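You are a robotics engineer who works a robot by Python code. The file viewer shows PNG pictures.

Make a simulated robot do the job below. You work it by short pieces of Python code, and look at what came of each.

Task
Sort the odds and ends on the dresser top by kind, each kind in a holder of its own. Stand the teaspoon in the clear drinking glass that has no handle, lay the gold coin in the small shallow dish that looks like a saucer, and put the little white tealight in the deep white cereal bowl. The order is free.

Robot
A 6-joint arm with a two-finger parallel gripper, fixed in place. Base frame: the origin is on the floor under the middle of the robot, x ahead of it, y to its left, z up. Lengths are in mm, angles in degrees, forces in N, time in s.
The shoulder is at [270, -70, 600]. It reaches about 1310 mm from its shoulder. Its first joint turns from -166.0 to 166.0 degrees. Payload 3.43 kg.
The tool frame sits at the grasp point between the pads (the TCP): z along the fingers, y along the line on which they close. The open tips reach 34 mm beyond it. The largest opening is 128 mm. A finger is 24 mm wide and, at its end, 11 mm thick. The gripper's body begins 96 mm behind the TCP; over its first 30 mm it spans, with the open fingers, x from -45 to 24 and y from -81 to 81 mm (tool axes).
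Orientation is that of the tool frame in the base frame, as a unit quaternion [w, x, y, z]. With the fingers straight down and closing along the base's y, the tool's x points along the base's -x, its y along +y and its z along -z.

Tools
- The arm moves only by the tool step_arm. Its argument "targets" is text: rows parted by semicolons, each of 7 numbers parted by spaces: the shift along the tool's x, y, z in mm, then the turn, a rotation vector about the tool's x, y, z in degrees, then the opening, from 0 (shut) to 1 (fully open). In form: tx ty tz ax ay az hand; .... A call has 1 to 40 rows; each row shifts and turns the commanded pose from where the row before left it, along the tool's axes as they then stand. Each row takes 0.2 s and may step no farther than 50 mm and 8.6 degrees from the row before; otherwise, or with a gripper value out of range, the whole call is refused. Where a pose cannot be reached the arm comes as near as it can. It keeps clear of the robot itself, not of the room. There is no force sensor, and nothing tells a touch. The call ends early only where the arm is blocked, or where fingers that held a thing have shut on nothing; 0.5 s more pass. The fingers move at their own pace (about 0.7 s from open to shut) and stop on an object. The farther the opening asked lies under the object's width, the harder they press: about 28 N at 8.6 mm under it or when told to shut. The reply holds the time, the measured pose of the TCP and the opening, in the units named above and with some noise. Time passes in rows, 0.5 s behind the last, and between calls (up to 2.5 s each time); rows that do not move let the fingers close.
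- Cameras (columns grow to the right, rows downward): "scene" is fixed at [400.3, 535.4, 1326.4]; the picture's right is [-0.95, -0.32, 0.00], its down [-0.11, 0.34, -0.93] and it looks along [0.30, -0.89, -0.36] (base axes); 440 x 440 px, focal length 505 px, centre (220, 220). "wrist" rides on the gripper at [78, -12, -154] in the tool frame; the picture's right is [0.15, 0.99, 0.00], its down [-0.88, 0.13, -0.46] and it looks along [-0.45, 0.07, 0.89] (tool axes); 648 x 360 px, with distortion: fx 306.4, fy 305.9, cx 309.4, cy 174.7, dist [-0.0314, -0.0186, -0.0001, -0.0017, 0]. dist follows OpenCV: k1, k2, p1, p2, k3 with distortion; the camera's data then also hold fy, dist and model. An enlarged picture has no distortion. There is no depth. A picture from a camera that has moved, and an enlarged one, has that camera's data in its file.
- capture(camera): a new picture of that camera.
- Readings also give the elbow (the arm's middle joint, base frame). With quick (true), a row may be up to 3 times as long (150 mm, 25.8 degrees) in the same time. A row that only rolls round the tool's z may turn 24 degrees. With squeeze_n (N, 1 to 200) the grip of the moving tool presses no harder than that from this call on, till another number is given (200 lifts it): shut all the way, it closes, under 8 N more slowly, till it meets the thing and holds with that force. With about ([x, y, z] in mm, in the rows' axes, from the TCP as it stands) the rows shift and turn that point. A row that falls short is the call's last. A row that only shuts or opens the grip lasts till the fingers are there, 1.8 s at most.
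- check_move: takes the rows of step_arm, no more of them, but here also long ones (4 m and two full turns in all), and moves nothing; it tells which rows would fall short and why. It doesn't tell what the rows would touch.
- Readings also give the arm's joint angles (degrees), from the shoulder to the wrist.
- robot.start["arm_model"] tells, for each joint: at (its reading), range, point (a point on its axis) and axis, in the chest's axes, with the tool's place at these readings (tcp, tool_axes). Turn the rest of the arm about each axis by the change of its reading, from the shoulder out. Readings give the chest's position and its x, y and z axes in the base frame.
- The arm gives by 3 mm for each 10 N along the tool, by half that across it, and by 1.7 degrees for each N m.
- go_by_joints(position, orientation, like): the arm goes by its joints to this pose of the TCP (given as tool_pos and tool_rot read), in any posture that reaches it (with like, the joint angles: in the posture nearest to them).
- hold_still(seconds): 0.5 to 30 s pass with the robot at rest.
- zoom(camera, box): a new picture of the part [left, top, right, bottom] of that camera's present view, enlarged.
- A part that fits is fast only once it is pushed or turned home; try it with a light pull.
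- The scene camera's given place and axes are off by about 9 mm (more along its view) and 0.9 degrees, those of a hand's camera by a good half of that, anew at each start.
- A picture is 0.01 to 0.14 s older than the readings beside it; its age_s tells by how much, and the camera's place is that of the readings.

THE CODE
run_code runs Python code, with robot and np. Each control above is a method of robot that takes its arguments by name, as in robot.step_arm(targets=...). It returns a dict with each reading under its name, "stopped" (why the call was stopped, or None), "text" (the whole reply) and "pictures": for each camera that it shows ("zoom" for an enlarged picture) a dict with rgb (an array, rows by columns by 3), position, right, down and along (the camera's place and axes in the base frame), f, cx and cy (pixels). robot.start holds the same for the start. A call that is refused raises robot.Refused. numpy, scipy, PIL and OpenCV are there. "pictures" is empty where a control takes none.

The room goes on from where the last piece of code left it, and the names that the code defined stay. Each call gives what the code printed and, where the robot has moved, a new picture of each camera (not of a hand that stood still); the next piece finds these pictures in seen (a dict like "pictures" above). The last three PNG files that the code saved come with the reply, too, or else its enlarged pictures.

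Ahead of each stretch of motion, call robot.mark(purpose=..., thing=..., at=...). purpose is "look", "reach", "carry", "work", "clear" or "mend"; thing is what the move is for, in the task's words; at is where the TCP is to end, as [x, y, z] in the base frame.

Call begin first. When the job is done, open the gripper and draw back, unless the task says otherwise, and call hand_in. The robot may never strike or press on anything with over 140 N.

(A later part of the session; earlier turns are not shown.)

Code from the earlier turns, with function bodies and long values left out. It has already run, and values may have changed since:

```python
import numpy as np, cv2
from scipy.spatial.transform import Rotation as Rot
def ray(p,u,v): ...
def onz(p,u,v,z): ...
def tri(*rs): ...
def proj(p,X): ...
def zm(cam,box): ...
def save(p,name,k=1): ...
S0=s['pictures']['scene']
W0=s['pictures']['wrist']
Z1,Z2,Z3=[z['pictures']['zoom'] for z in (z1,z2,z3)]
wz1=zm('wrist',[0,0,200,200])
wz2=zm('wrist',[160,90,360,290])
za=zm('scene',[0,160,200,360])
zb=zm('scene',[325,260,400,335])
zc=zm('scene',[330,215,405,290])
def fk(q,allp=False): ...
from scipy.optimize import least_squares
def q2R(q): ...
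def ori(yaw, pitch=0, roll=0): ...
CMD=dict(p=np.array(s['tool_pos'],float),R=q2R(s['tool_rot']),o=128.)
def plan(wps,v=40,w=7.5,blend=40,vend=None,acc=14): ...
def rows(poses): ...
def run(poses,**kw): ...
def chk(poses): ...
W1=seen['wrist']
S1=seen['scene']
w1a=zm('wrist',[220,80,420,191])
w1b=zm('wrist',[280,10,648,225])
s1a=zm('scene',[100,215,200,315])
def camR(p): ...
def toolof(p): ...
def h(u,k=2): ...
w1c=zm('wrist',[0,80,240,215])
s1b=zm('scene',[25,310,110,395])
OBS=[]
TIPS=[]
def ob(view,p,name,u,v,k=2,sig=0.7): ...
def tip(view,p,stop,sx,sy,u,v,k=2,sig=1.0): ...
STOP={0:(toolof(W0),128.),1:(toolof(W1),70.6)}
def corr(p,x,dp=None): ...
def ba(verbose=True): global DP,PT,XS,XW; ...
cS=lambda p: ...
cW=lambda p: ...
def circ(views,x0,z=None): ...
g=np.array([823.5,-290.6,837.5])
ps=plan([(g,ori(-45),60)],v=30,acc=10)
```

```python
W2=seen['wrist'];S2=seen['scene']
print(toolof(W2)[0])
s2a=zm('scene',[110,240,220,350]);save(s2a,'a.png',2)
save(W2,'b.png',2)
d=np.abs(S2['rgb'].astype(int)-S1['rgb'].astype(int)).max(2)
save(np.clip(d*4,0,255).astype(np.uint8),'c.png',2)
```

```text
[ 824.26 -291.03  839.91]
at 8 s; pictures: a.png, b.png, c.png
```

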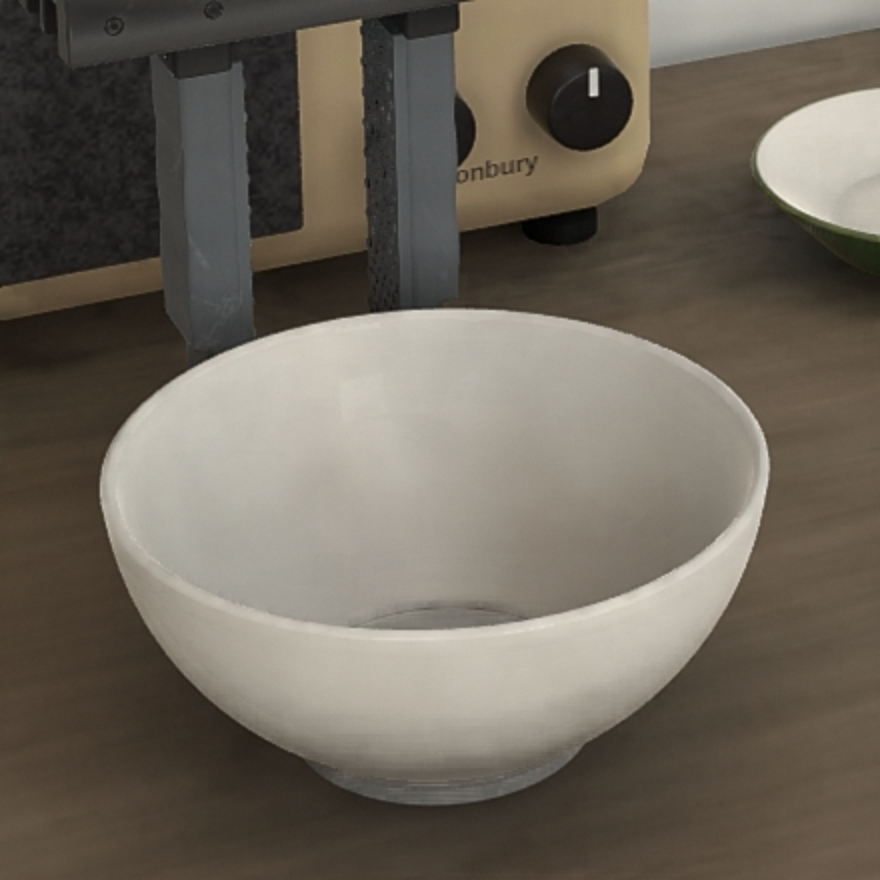

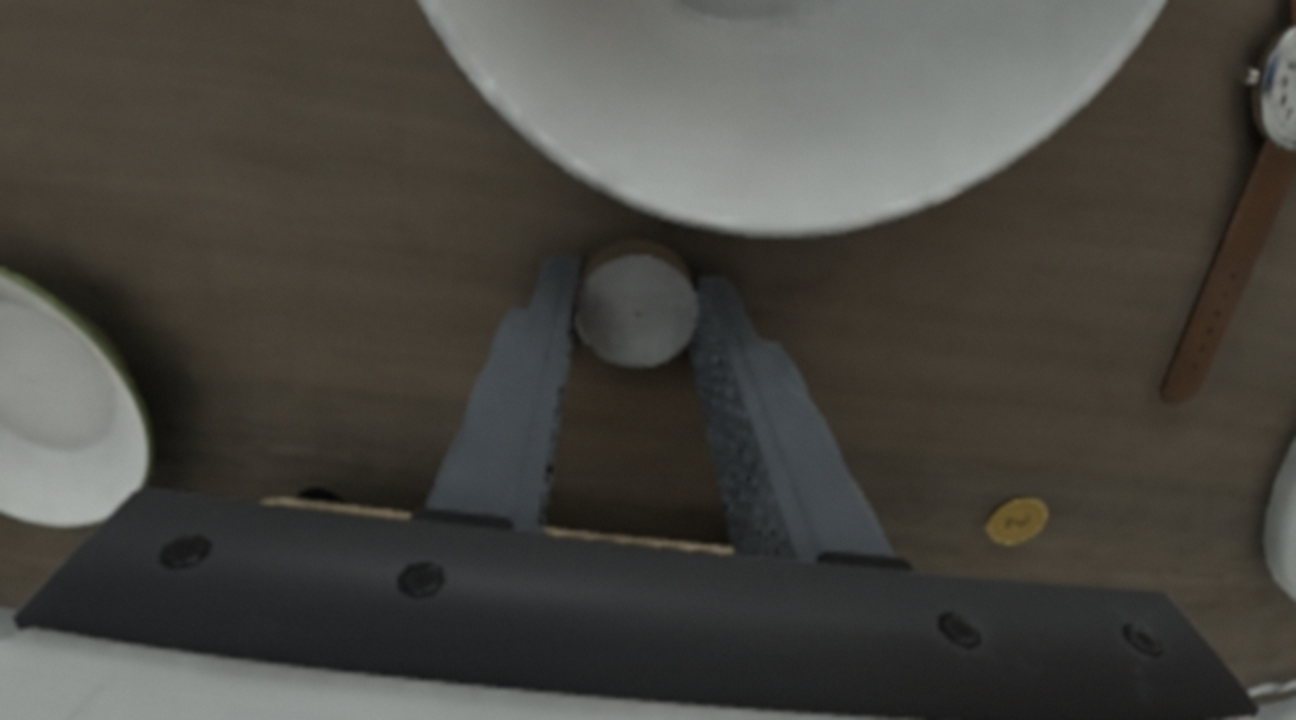

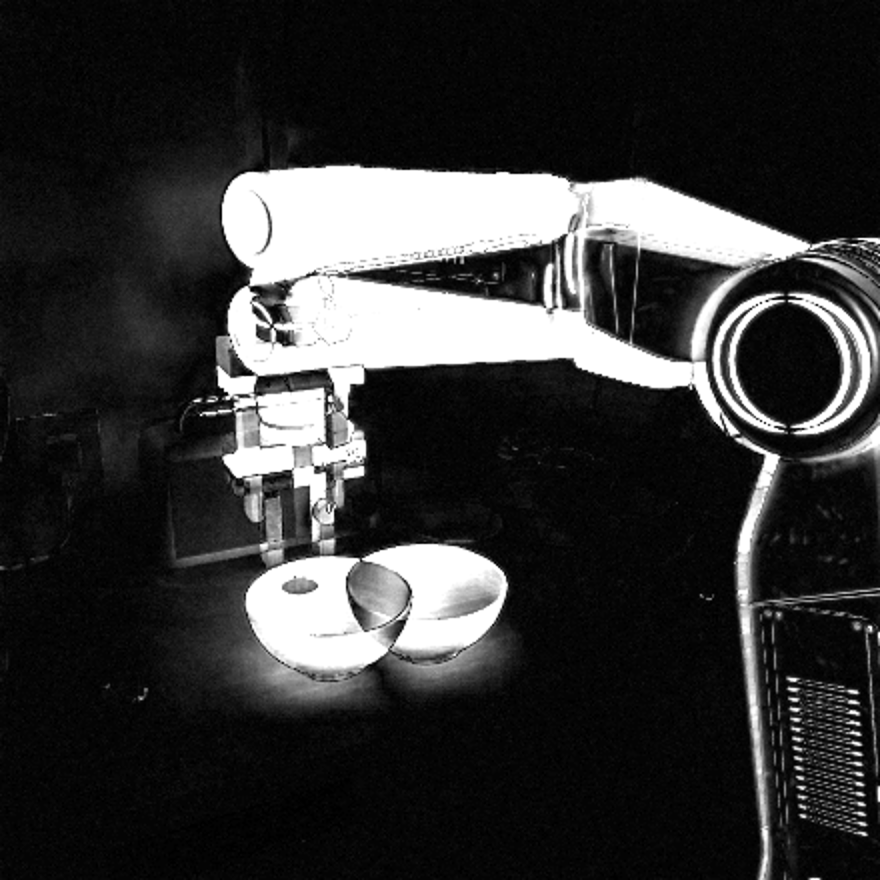

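```python
B=circ([(cS(s2a),[(100,490),(770,465),(445,308),(420,643)],2),(cW(W2),[(420,3),(490,104),(600,190),(780,238),(950,199),(1080,108),(1164,3)],2)],[740,-190,75,870]);print(B)
print('foot',circ([(cS(s2a),[(440,806),(350,792),(540,785),(310,768)],2)],[740,-190,35],800))
print('wick in tool',toolof(W2)[1].inv().apply(onz(cW(W2),639/2,313/2,813)-toolof(W2)[0]))
w2a=zm('wrist',[448,160,648,290]);save(w2a,'a.png',2)
w2b=zm('wrist',[250,110,390,190]);save(w2b,'b.png',2)
```

```text
(array([ 748.2 , -199.95,   75.54,  866.11]), np.float64(0.6))
foot (array([ 747.38, -199.04,   36.26]), np.float64(0.1))
wick in tool [-0.71  0.72 26.91]
at 8 s; pictures: a.png, b.png
```

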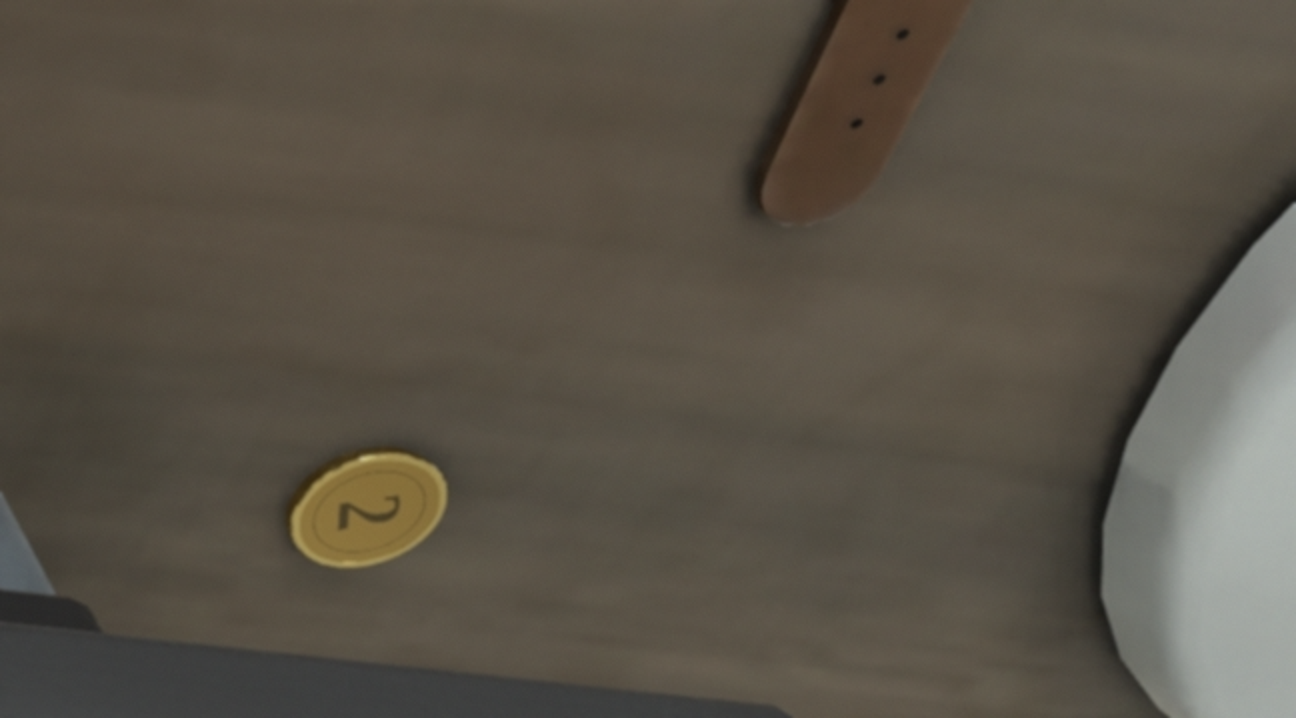

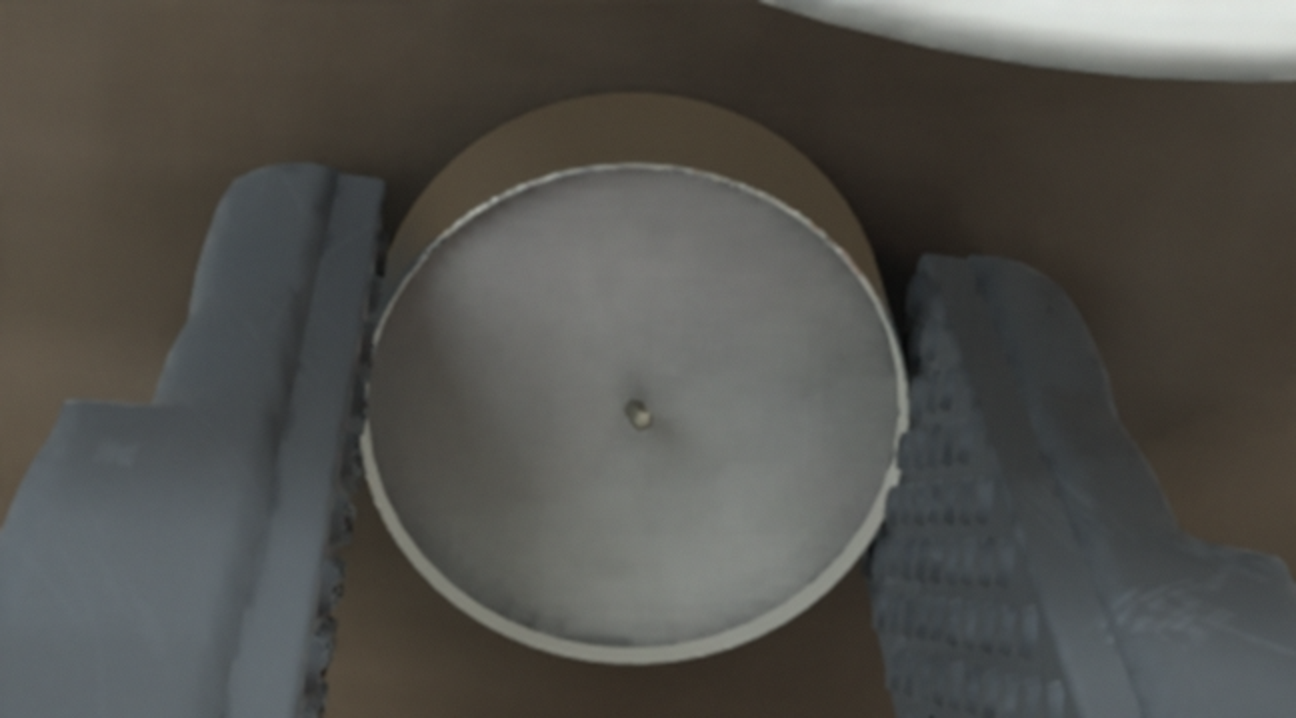

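```python
STOP[2]=(toolof(W2),36.8)
ob(2,w2a,'coin',370,511);ob(2,w2a,'hole1',856,124);ob(2,w2b,'wick',635,408)
tip(2,w2b,2,1,-1,384,180);tip(2,w2b,2,1,1,922,255)
robot.mark(purpose='carry',thing='little white tealight',at=[748,-200,849])
ps=plan([([823.5,-290.6,938],ori(-45),0),([747,-200,938],ori(-45),0),([747,-200,885],ori(-45),0)],v=32,blend=35,acc=12)
r=run(ps)
```

```text
12 rows; stopped None pos [748.8, -200.9, 886.4] err [ 1.8 -0.9  1.4] [-0.11  0.04 -0.03] open 36.8 q [15.2, -3.9, 0.0, 103.1, -0.1, 80.7, 29.7]
at 11 s; pictures: scene, wrist
```

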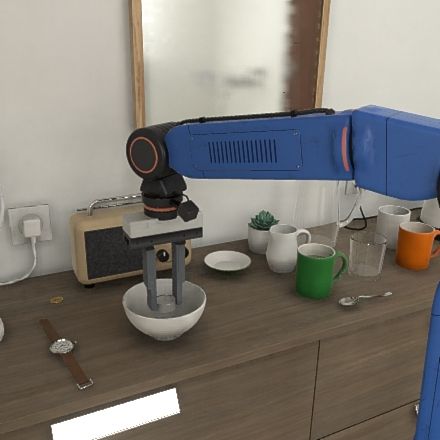

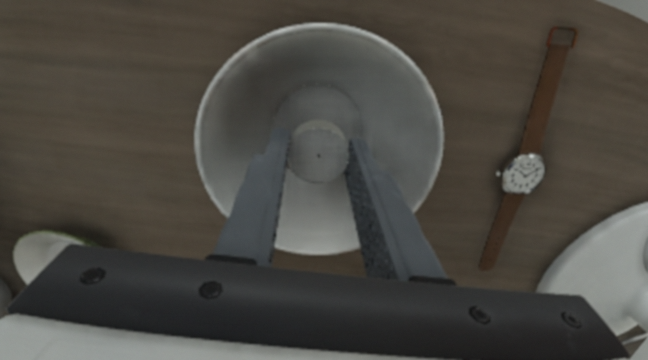

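```python
W3=seen['wrist'];S3=seen['scene'];print(toolof(W3)[0])
w3a=zm('wrist',[210,70,430,192]);save(w3a,'a.png',2)
w3b=zm('wrist',[420,145,648,272]);save(w3b,'b.png',2)
print(circ([(cS(s2a),[(100,490),(770,465),(445,308),(420,643)],2),(cW(W3),[(194,138),(443,136),(320,22),(318,255)],1)],[740,-190,75,870]))
print(circ([(cS(s2a),[(445,607)],2),(cW(W3),[(273,122),(362,122),(318,85)],1),(cW(W2),[(760,19)],2)],[748,-200,34,810]))
```

```text
[ 749.66 -199.91  887.92]
(array([ 749.49, -200.46,   76.1 ,  865.77]), np.float64(1.5))
(array([ 749.34, -198.77,   33.8 ,  808.49]), np.float64(1.2))
at 11 s; pictures: a.png, b.png
```

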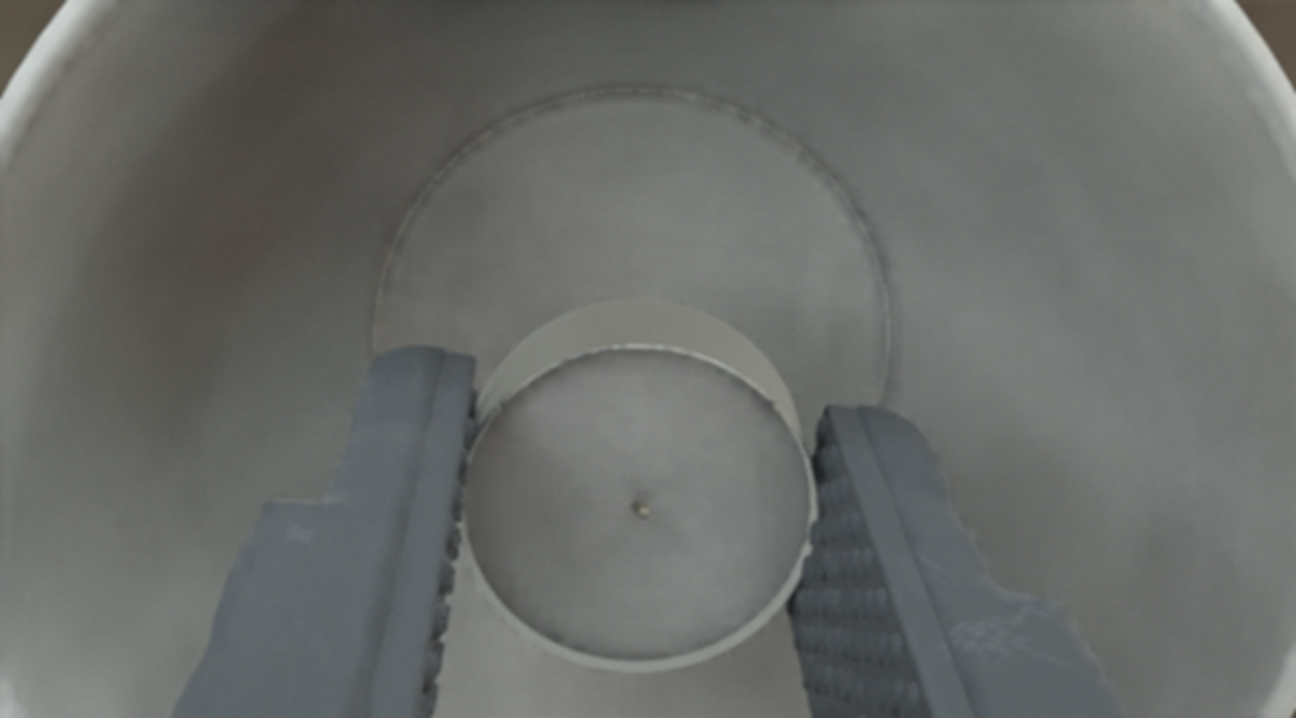

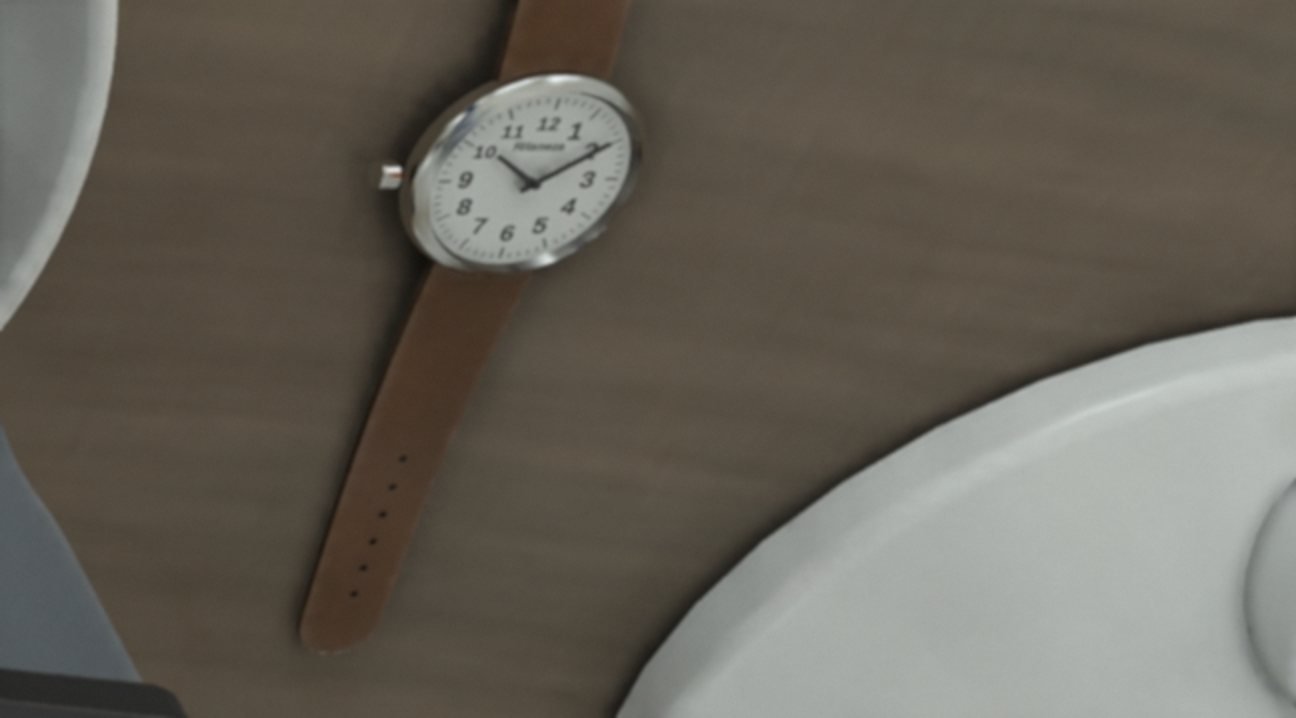

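```python
STOP[3]=(toolof(W3),36.8)
ob(3,w3b,'watch',531,184);ob(3,w3b,'crown',390,177);ob(3,w3b,'hole1',354,594);ob(3,w3b,'hole6',403,459)
ba(False)
an=lambda X:np.array([(X[0]+X[1])/2**.5,(X[0]-X[1])/2**.5,X[2]])
fb=circ([(cW(wz2),[(400,600),(450,520),(560,487),(680,520),(750,630)],2),(cW(w1b),[(848,640),(930,450),(1100,320),(1290,248)],2)],[1050,-50,90,800]);print('fan base',fb,an(fb[0]))
print('fan stem',[an(onz(cW(wz2),650/2,615/2,z)) for z in (830,850)])
print('coin',an(PT['coin']))
o,d=ray(cS(za),18/2,190/2)
for t in range(800,1200,50): print(t,an(o+t*d))
print('radio foot',an(onz(cS(za),393/2,560/2,800)),an(onz(cS(za),792/2,480/2,800)))
print('radio front top corners')
print(an(tri(ray(cS(s1a),406/2,67/2),ray(cW(wz1),144,328))[0]),an(tri(ray(cS(s1a),421/2,470/2),ray(cW(wz1),247,279))[0]))
def onn(p,u,v,n):
    o,d=ray(p,u,v);N=np.array([1,-1,0])/2**.5;return o+d*(n-o@N)/(d@N)
for n in (870,880,890): print(n,an(onn(cS(za),388/2,526/2,n)),an(onn(cS(za),350/2,520/2,n)),an(onn(cS(za),830/2,210/2,n)))
print('wall',an(onz(cS(za),200/2,502/2,800)),an(onz(cS(za),860/2,386/2,800)))
print('handle',an(onn(cS(za),430/2,180/2,925)),an(onn(cS(za),720/2,135/2,925)))
print('front edge',an(onz(cS(S0),10,425,800)),an(onz(cS(zb),400,298,800)))
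```

```text
cost 19.68509668963847 XW [-4.33 -1.37  3.56 -0.21 -0.12  0.26] [0.43 0.58 0.9  0.15 0.12 0.09] XS [-1.18  5.11  4.29  0.4   0.12 -0.71] g [ 0.16  1.   -0.15]
0 [ 0.18 -0.01  0.1   0.07 -0.05 -0.03 -0.04]
1 [ 0.34 -0.07  0.43  0.05 -0.08 -0.08  0.3 ]
2 [ 0.27  0.44  0.24  0.05 -0.03  0.04 -0.2 ]
3 [-0.8  -0.37 -0.72 -0.1   0.14  0.04 -0.  ]
b1 [790.77 -18.62 802.42] [0.96 0.92 1.61]
b2 [803.33  -3.26 801.91] [1.02 0.91 1.65]
coin [1001.2  -222.04  802.09] [1.12 0.63 1.24]
crown [875.23 -99.8  806.97] [0.68 0.59 1.02]
hole1 [ 969.52 -140.95  803.26] [0.89 0.62 1.1 ]
hole6 [ 941.39 -119.88  803.3 ] [0.86 0.62 1.1 ]
k1 [ 833.32 -381.93  862.96] [1.11 1.98 1.5 ]
k2 [ 799.52 -414.2   863.09] [0.59 1.1  1.19]
watch [889.93 -81.12 809.19] [0.72 0.62 1.04]
wick [ 824.68 -290.39  813.24] [0.48 0.43 0.93]
fan base (array([1100.7 ,  -24.58,  106.01,  803.88]), np.float64(1.3)) [760.93 795.69 106.01]
fan stem [array([763.27, 733.86, 830.  ]), array([750.75, 719.1 , 850.  ])]
coin [550.94 864.96 802.09]
800 [ 631.03  669.8  1081.09]
850 [ 629.11  717.48 1066.15]
900 [ 627.19  765.15 1051.21]
950 [ 625.27  812.83 1036.27]
1000 [ 623.35  860.51 1021.33]
1050 [ 621.43  908.19 1006.4 ]
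1100 [619.51 955.87 991.46]
1150 [ 617.6  1003.54  976.52]
radio foot [478.52 894.73 800.  ] [268.68 894.73 800.  ]
radio front top corners
[352.27 875.06 935.68] [353.24 875.13 827.94]
870 [484.03 870.   831.32] [501.22 870.   838.21] [255.82 870.   956.95]
880 [482.19 880.   826.24] [499.55 880.   833.2 ] [251.61 880.   953.18]
890 [480.34 890.   821.17] [497.88 890.   828.2 ] [247.39 890.   949.4 ]
wall [553.61 998.93 800.  ] [186.37 992.63 800.  ]
handle [439.89 925.   981.09] [292.51 925.   984.94]
front edge [669.97 537.24 800.  ] [-45.96 540.56 800.  ]
at 11 s; pictures: none, as the robot has not moved
```

```python
s3a=zm('scene',[95,115,245,265]);save(s3a,'a.png',2)
s3b=zm('scene',[0,160,90,250]);save(s3b,'b.png',2)
P,R,pts=fk(r['joint angles'],True)
t,Rt=toolof(W3)
wc=t+Rt.apply([0,0,-251]);j1=np.radians(r['joint angles'][0]);ax=np.array([np.sin(j1),np.cos(j1),0])
for k in (0,40,50,60,70,80): print(k,proj(cS(s3a),wc+k*ax)*2)
print(proj(cS(s3a),wc+60*ax+[0,0,45])*2)
print('cam',proj(cS(s3a),cW(W3)['position'])*2)
for X in ([24,81,-96],[24,-81,-96],[-45,81,-96],[-45,-81,-96],[24,65,-150],[24,-65,-150],[-45,65,-150]): print(X,proj(cS(s3a),t+Rt.apply(X))*2)
print('stem foot',an(onz(cW(w1b),1210/2,620/2,825)))
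```

```text
0 [[381.31 200.81]]
40 [[283.57 227.27]]
50 [[257.91 234.21]]
60 [[231.73 241.3 ]]
70 [[205.02 248.53]]
80 [[177.75 255.91]]
[[223.43  68.34]]
cam [[547.63 623.88]]
[24, 81, -96] [[150.31 796.66]]
[24, -81, -96] [[680.23 704.62]]
[-45, 81, -96] [[ 85.18 710.86]]
[-45, -81, -96] [[587.35 630.65]]
[24, 65, -150] [[196.65 604.83]]
[24, -65, -150] [[631.55 540.96]]
[-45, 65, -150] [[127.52 530.68]]
stem foot [768.8  811.78 825.  ]
at 11 s; pictures: a.png, b.png
```

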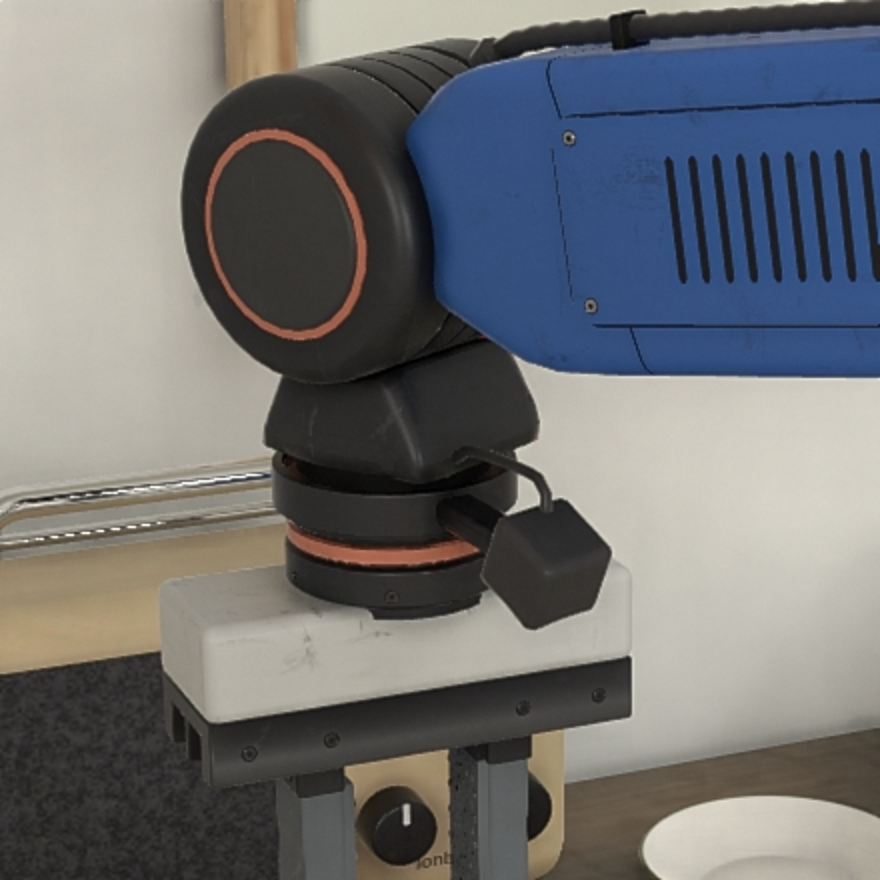

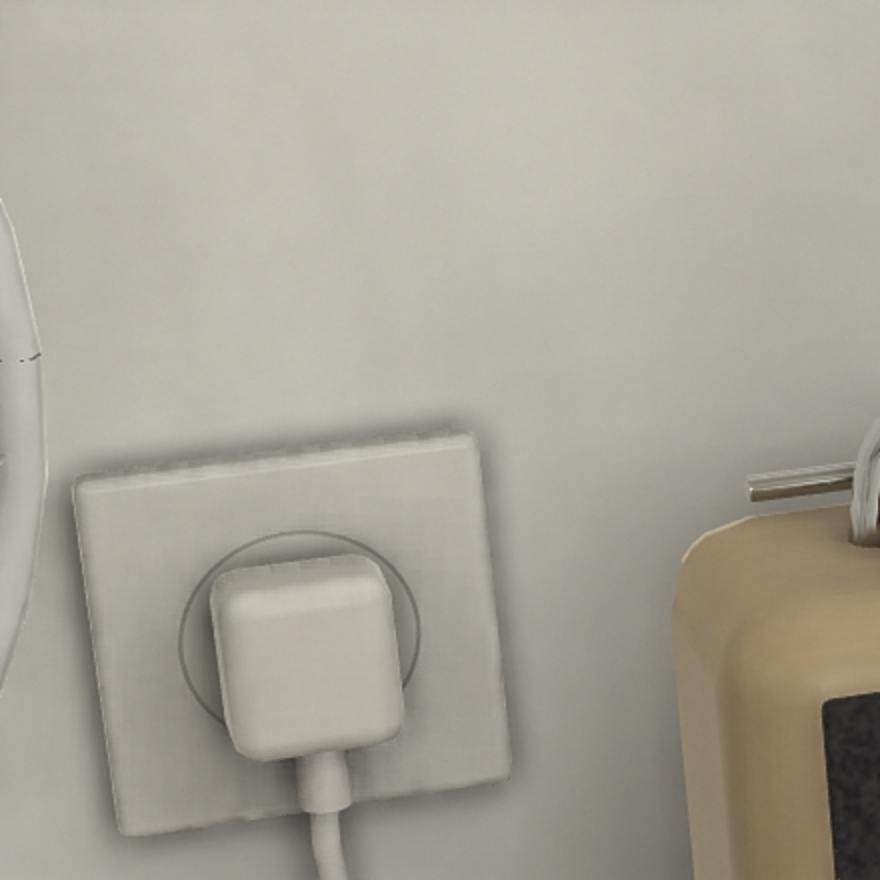

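```python
robot.mark(purpose='carry',thing='little white tealight',at=[749,-200,848.5])
g=np.array([747,-200,846.0])
r=run(plan([(g,ori(-45),0)],v=20,acc=7))
robot.mark(purpose='clear',thing='little white tealight',at=[749,-200,922])
CMD['o']=49
ps=[(g,ori(-45),49)]+plan([([747,-200,920],ori(-45),49)],v=35,acc=14)
r=run(ps)
```

```text
5 rows; stopped None pos [749.7, -200.5, 848.0] err [ 2.7 -0.5  2. ] [ 0.04  0.11 -0.03] open 36.8 q [15.1, -3.5, 0.0, 107.3, -0.1, 76.2, 29.9]
6 rows; stopped None pos [747.6, -201.8, 923.6] err [ 0.6 -1.8  3.6] [ 0.27 -0.24 -0.03] open 48.9 q [15.4, -4.2, 0.0, 99.1, 0.2, 84.6, 29.5]
at 14 s; pictures: scene, wrist
```

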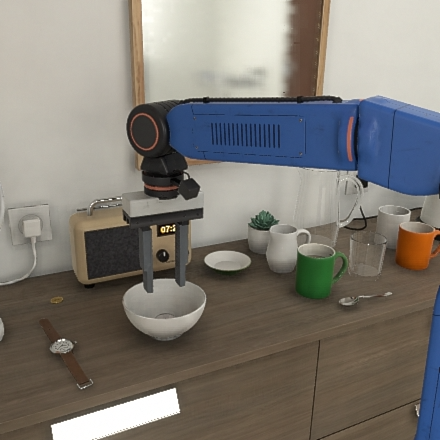

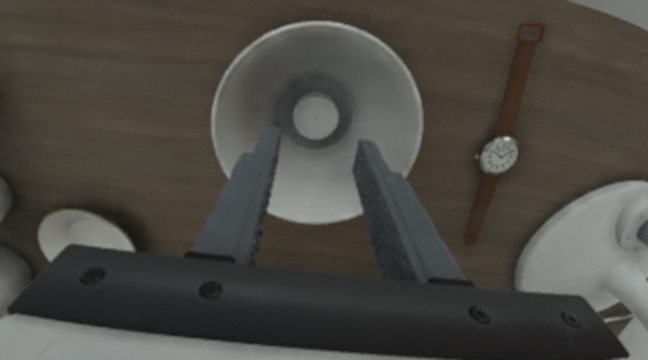

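```python
W4=seen['wrist']
xy=lambda a,n,z:np.array([(a+n)/2**.5,(a-n)/2**.5,z])
print('coin',circ([(cW(w2a),[(291,524),(448,495),(392,451),(348,568)],2)],[1000,-221,12],802))
robot.mark(purpose='reach',thing='gold coin',at=[1001,-222,834])
ps=plan([(xy(548,858,922),ori(43),44),([1000,-221.6,860],ori(45),42)],v=40,w=8,blend=35,acc=13)
chk(ps)
r=run(ps)
```

```text
coin (array([1000.47, -222.86,   12.63]), np.float64(0.2))
every row is in reach
16 rows; stopped None pos [999.9, -222.0, 863.6] err [-0.1 -0.4  3.6] [0.   0.   0.03] open 42.7 q [11.7, 21.8, 0.0, 73.1, 0.0, 84.9, -56.9]
at 18 s; pictures: scene, wrist
```

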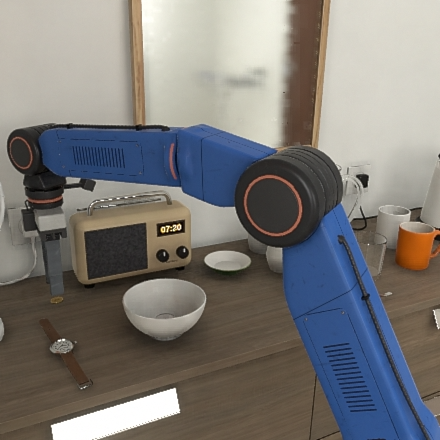

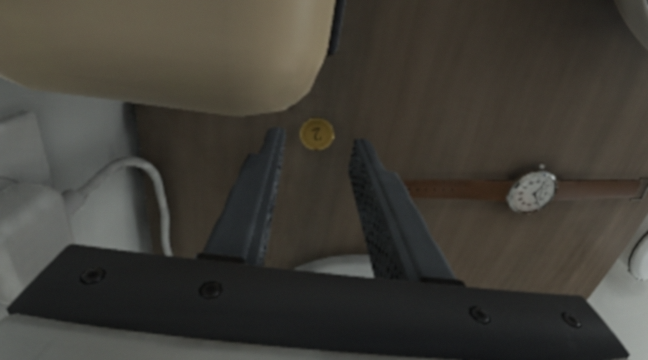

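```python
W5=seen['wrist'];S5=seen['scene'];print(toolof(W5)[0],np.degrees((toolof(W5)[1]*CMD['R'].inv()).as_rotvec()))
w5a=zm('wrist',[250,100,390,180]);save(w5a,'a.png',2)
s5a=zm('scene',[20,260,95,335]);save(s5a,'b.png',2)
s5b=zm('scene',[0,120,140,260]);save(s5b,'c.png',2)
w5b=zm('wrist',[390,140,590,250])
```

```text
[1000.   -222.42  862.08] [0.07 0.06 0.02]
at 18 s; pictures: a.png, b.png, c.png
```

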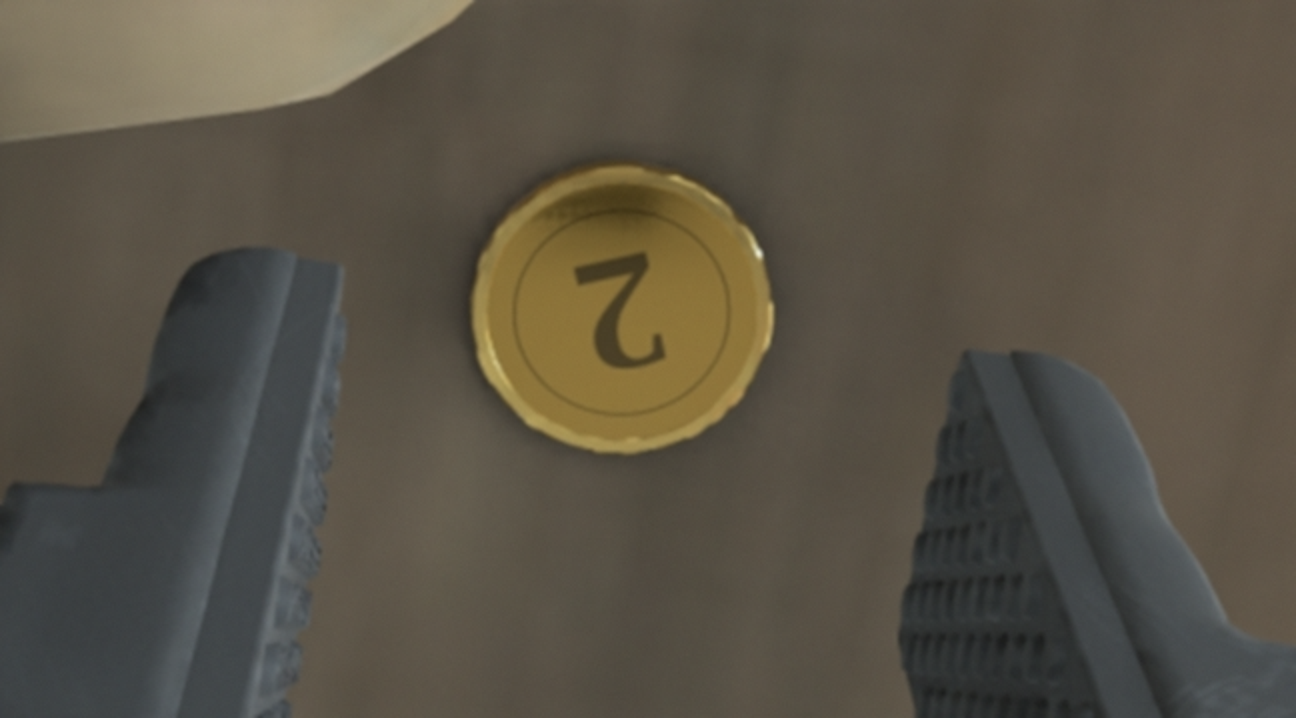

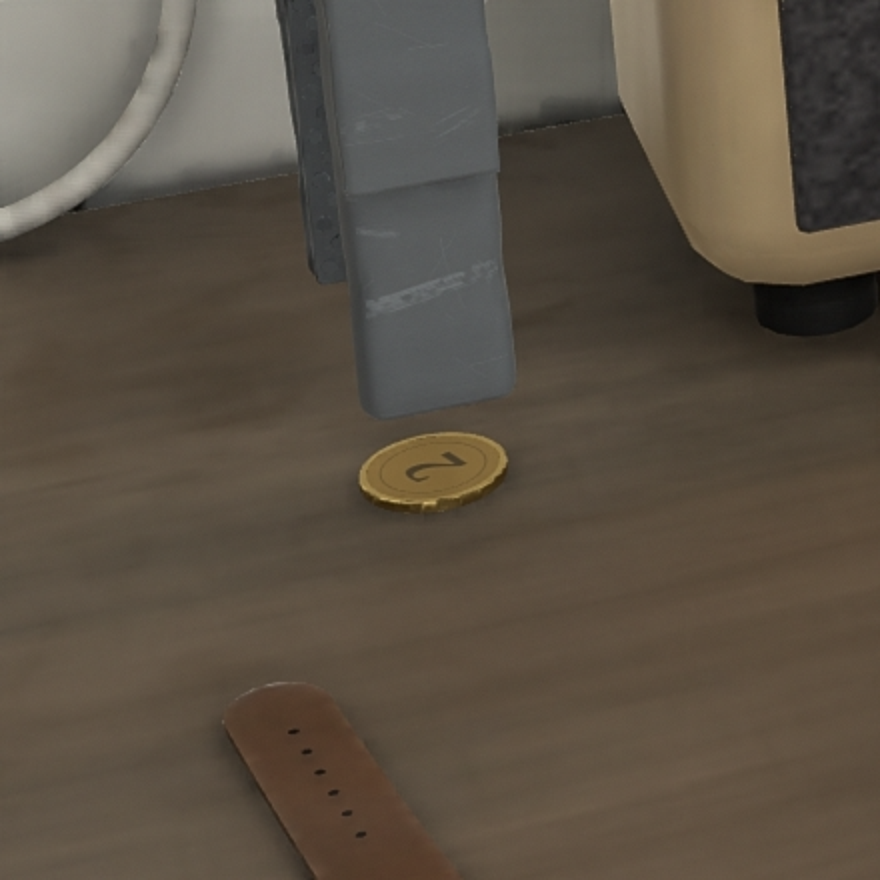

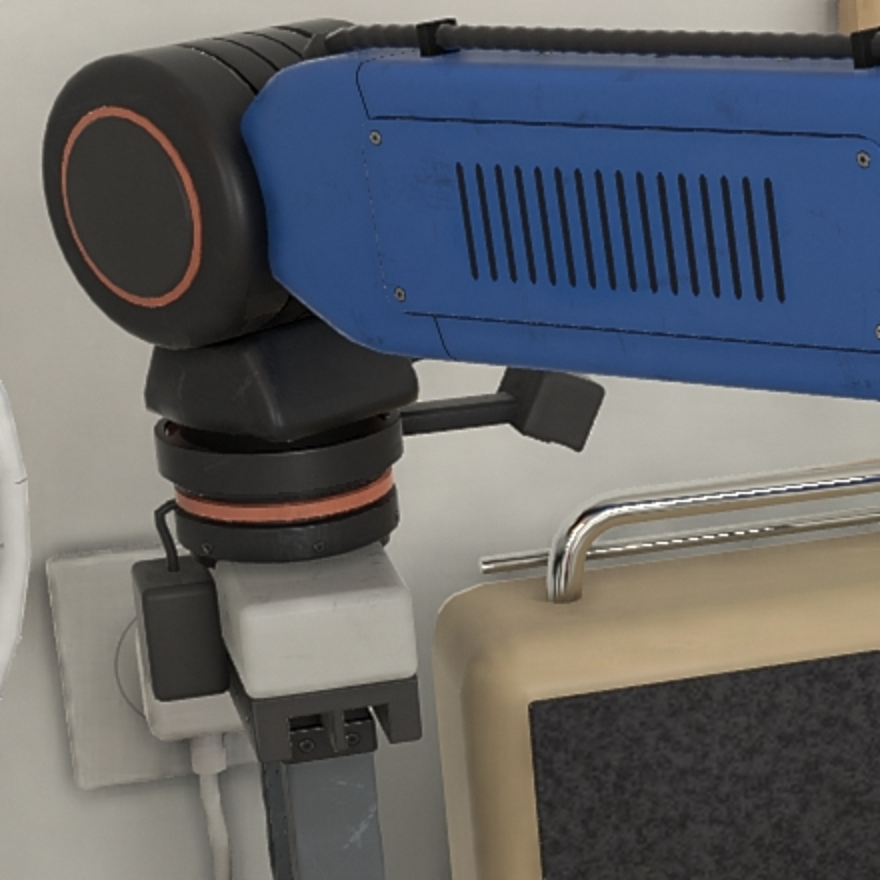

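```python
STOP[5]=(toolof(W5),42.7)
ob(5,w5a,'coin',622,311.5);ob('S',s5a,'coin',433,467.5);ob('S',s5a,'hole1',293.5,732);ob('S',s5a,'hole6',361,834.5)
tip(5,w5a,5,1,-1,343,265);tip(5,w5a,5,1,1,966,351)
ba(False)
for n in ('watch','hole1','hole6','crown'): print(n,proj(cW(w5b),PT[n])*2)
save(w5b,'a.png',2)
t,R=toolof(W5)
for z in (801,802,803):print(z,onz(cW(w5a),311,155.7,z)-t, circ([(cW(w5a),[(471,310),(775,310),(622,166),(622,455)],2)],[1000,-221,12],z))
```

```text
cost 25.258751597879122 XW [-3.95 -1.08  4.5  -0.11 -0.24  0.26] [0.38 0.53 0.81 0.14 0.11 0.08] XS [-3.01  4.74  7.98  0.38  0.21 -0.86] g [ 0.07  0.83 -0.17]
0 [ 0.32 -0.09 -0.07  0.08 -0.03 -0.01 -0.24]
1 [ 0.02 -0.16  0.36  0.02 -0.04 -0.09  0.29]
2 [-0.19  0.22  0.19  0.07 -0.02  0.04 -0.07]
3 [-0.83 -0.6  -0.75 -0.12  0.14 -0.   -0.  ]
5 [ 0.65  0.64  0.32  0.04 -0.04  0.    0.06]
b1 [789.82 -19.07 803.37] [0.82 0.89 1.4 ]
b2 [802.31  -3.79 802.82] [0.86 0.88 1.43]
coin [ 999.9  -222.85  801.59] [0.51 0.4  0.96]
crown [ 874.56 -100.88  806.88] [0.47 0.46 0.87]
hole1 [ 968.53 -142.03  802.82] [0.52 0.46 0.93]
hole6 [ 940.5  -120.94  802.94] [0.53 0.48 0.93]
k1 [ 833.01 -382.39  862.72] [1.09 1.96 1.47]
k2 [ 799.03 -413.91  863.32] [0.56 1.05 1.14]
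watch [889.26 -82.27 808.99] [0.49 0.48 0.89]
wick [ 824.11 -290.61  813.46] [0.39 0.37 0.87]
watch [[905.46 357.69]]
hole1 [[117.6  330.99]]
hole6 [[385.24 332.02]]
crown [[965.61 184.32]]
801 [ -0.78  -1.08 -61.08] (array([ 999.3 , -223.25,   12.33]), np.float64(0.0))
802 [ -0.97  -1.38 -60.08] (array([ 999.1 , -223.56,   12.27]), np.float64(0.0))
803 [ -1.17  -1.68 -59.08] (array([ 998.9 , -223.86,   12.21]), np.float64(0.0))
at 18 s; pictures: a.png
```

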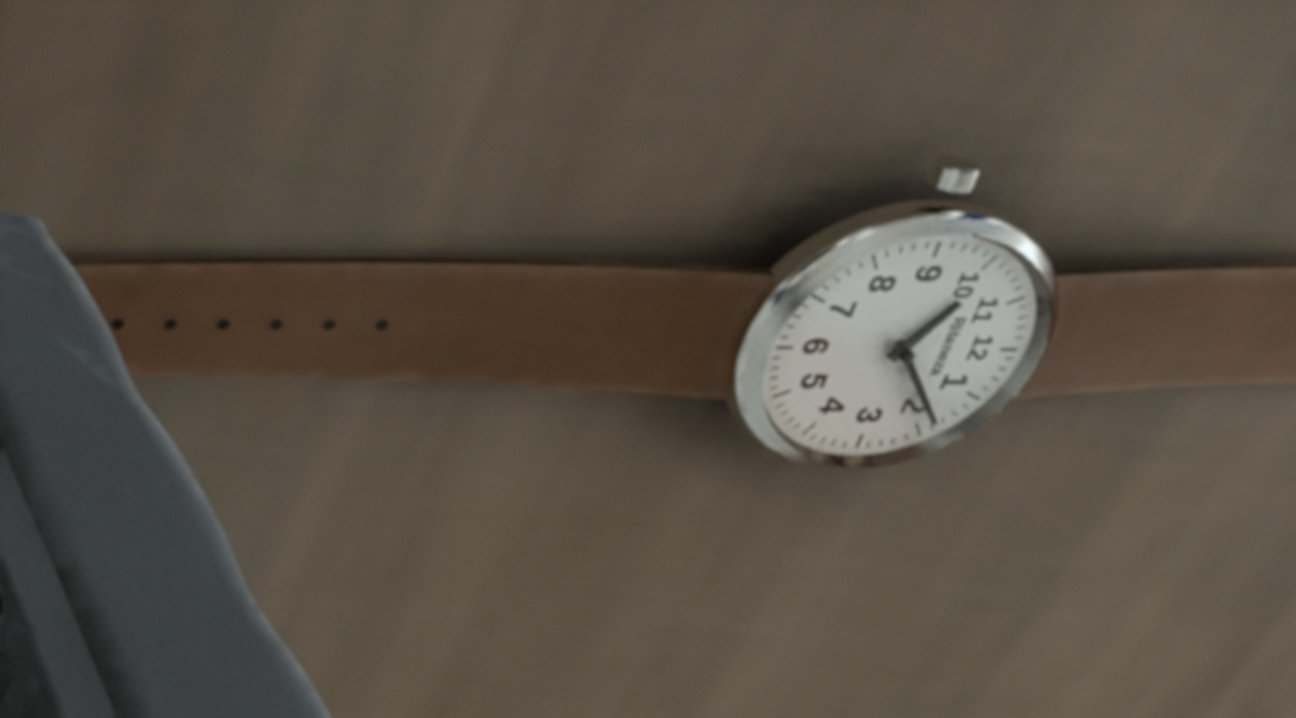

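```python
ob(5,w5b,'watch',902,350);ob(5,w5b,'hole1',117,324);ob(5,w5b,'hole6',381,325);ob(5,w5b,'crown',959,180)
ba(False)
g=np.array([999.3,-222.7,830.3])
r=run(plan([(g,ori(45),36)],v=15,acc=4))
w6a=zm('wrist',[250,100,390,180]);save(w6a,'a.png',2)
s6a=zm('scene',[20,260,95,335]);save(s6a,'b.png',2)
print(toolof(w6a)[0])
```

```text
cost 27.299885712744825 XW [-4.01 -1.02  4.21 -0.1  -0.22  0.24] [0.36 0.52 0.78 0.13 0.1  0.08] XS [-3.19  4.9   7.27  0.38  0.23 -0.83] g [ 0.08  0.88 -0.17]
0 [ 0.37 -0.02 -0.09  0.09 -0.03 -0.04 -0.19]
1 [ 0.05 -0.21  0.25  0.01 -0.04 -0.11  0.3 ]
2 [-0.21  0.2   0.11  0.06  0.    0.03 -0.1 ]
3 [-0.83 -0.62 -0.8  -0.13  0.16 -0.   -0.  ]
5 [ 0.58  0.65  0.58  0.06 -0.03  0.08  0.04]
b1 [790.   -18.96 803.1 ] [0.8  0.89 1.37]
b2 [802.51  -3.66 802.58] [0.84 0.87 1.4 ]
coin [ 999.87 -222.75  801.61] [0.5  0.38 0.95]
crown [ 874.82 -100.67  806.71] [0.43 0.44 0.85]
hole1 [ 968.56 -141.86  802.84] [0.46 0.43 0.9 ]
hole6 [ 940.72 -120.87  802.8 ] [0.45 0.44 0.88]
k1 [ 833.   -382.52  862.55] [1.09 1.95 1.47]
k2 [ 799.05 -414.22  863.04] [0.56 1.03 1.12]
watch [889.27 -82.13 808.93] [0.44 0.46 0.86]
wick [ 824.14 -290.66  813.26] [0.39 0.37 0.86]
6 rows; stopped None pos [1000.8, -222.0, 835.0] err [1.5 0.7 4.7] [0.17 0.19 0.03] open 36.6 q [11.8, 21.9, 0.0, 76.4, 0.1, 81.7, -56.9]
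[ 999.27 -222.48  834.62]
at 19 s; pictures: scene, wrist, a.png, b.png
```

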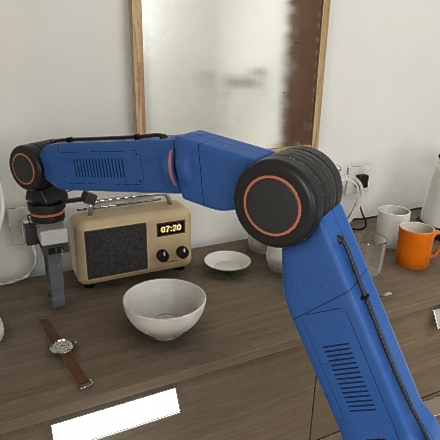

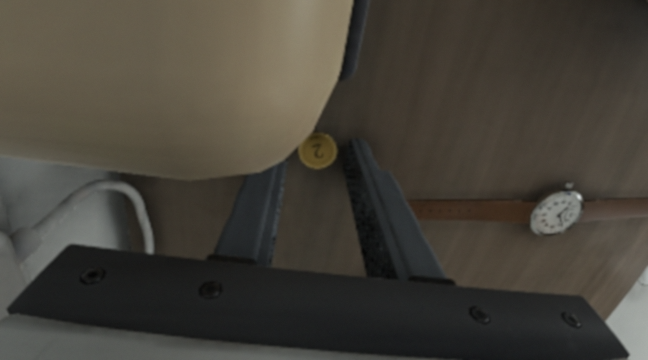

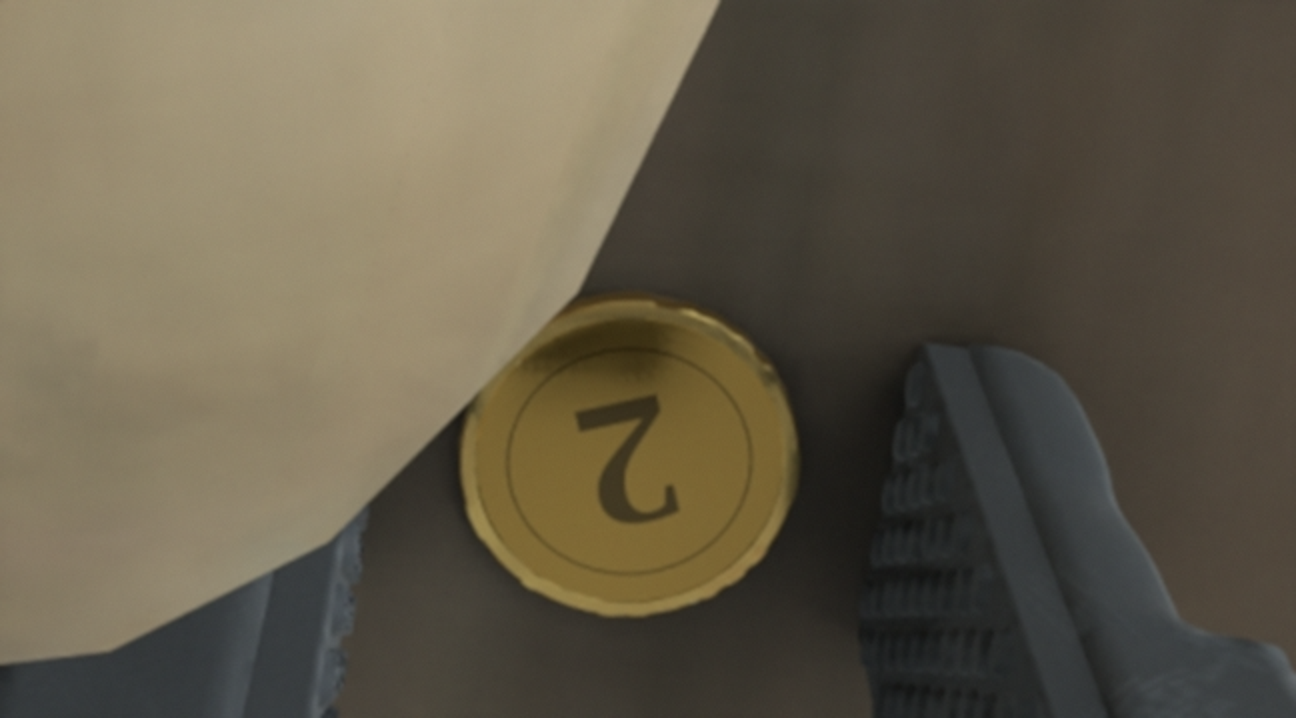

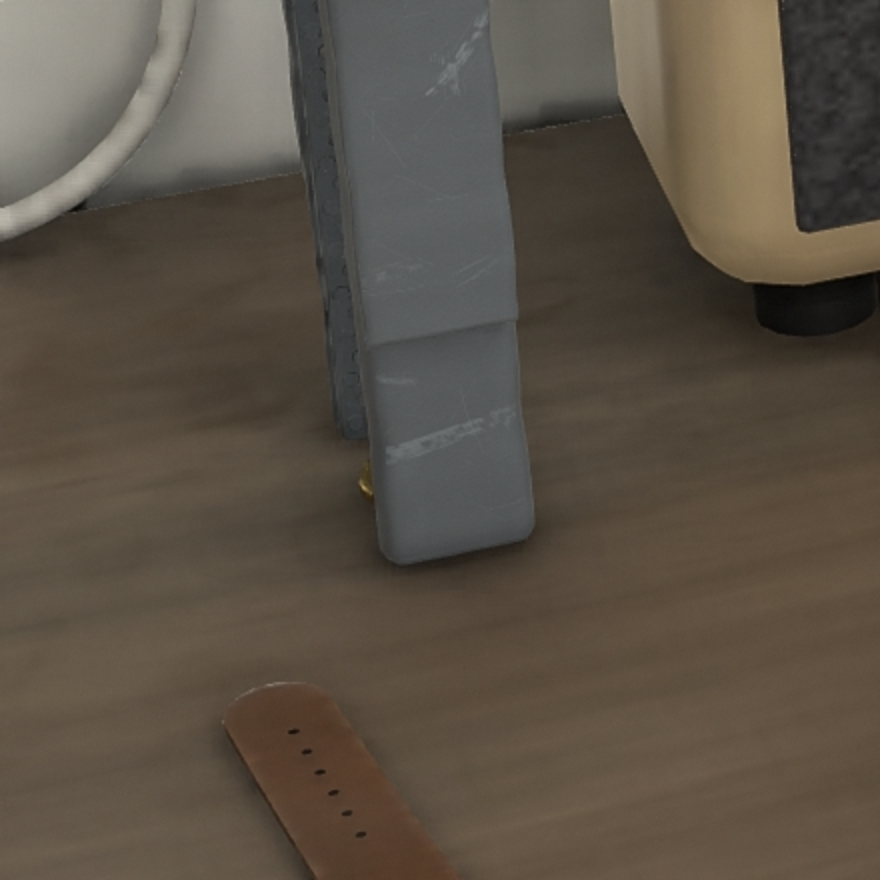

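```python
g=np.array([999.3,-222.7,831.3])
r=run([(g,ori(45),30),(g,ori(45),0)],squeeze_n=15)
w7a=zm('wrist',[250,100,390,180]);save(w7a,'a.png',2)
print(toolof(w7a)[0])
```

```text
2 rows; stopped None pos [1000.7, -223.7, 834.8] err [ 1.4 -1.   3.5] [-0.12 -0.3   0.18] open 23.3 q [11.8, 21.8, 0.0, 76.5, -0.1, 81.5, -56.9]
[ 998.76 -222.82  836.04]
at 20 s; pictures: scene, wrist, a.png
```

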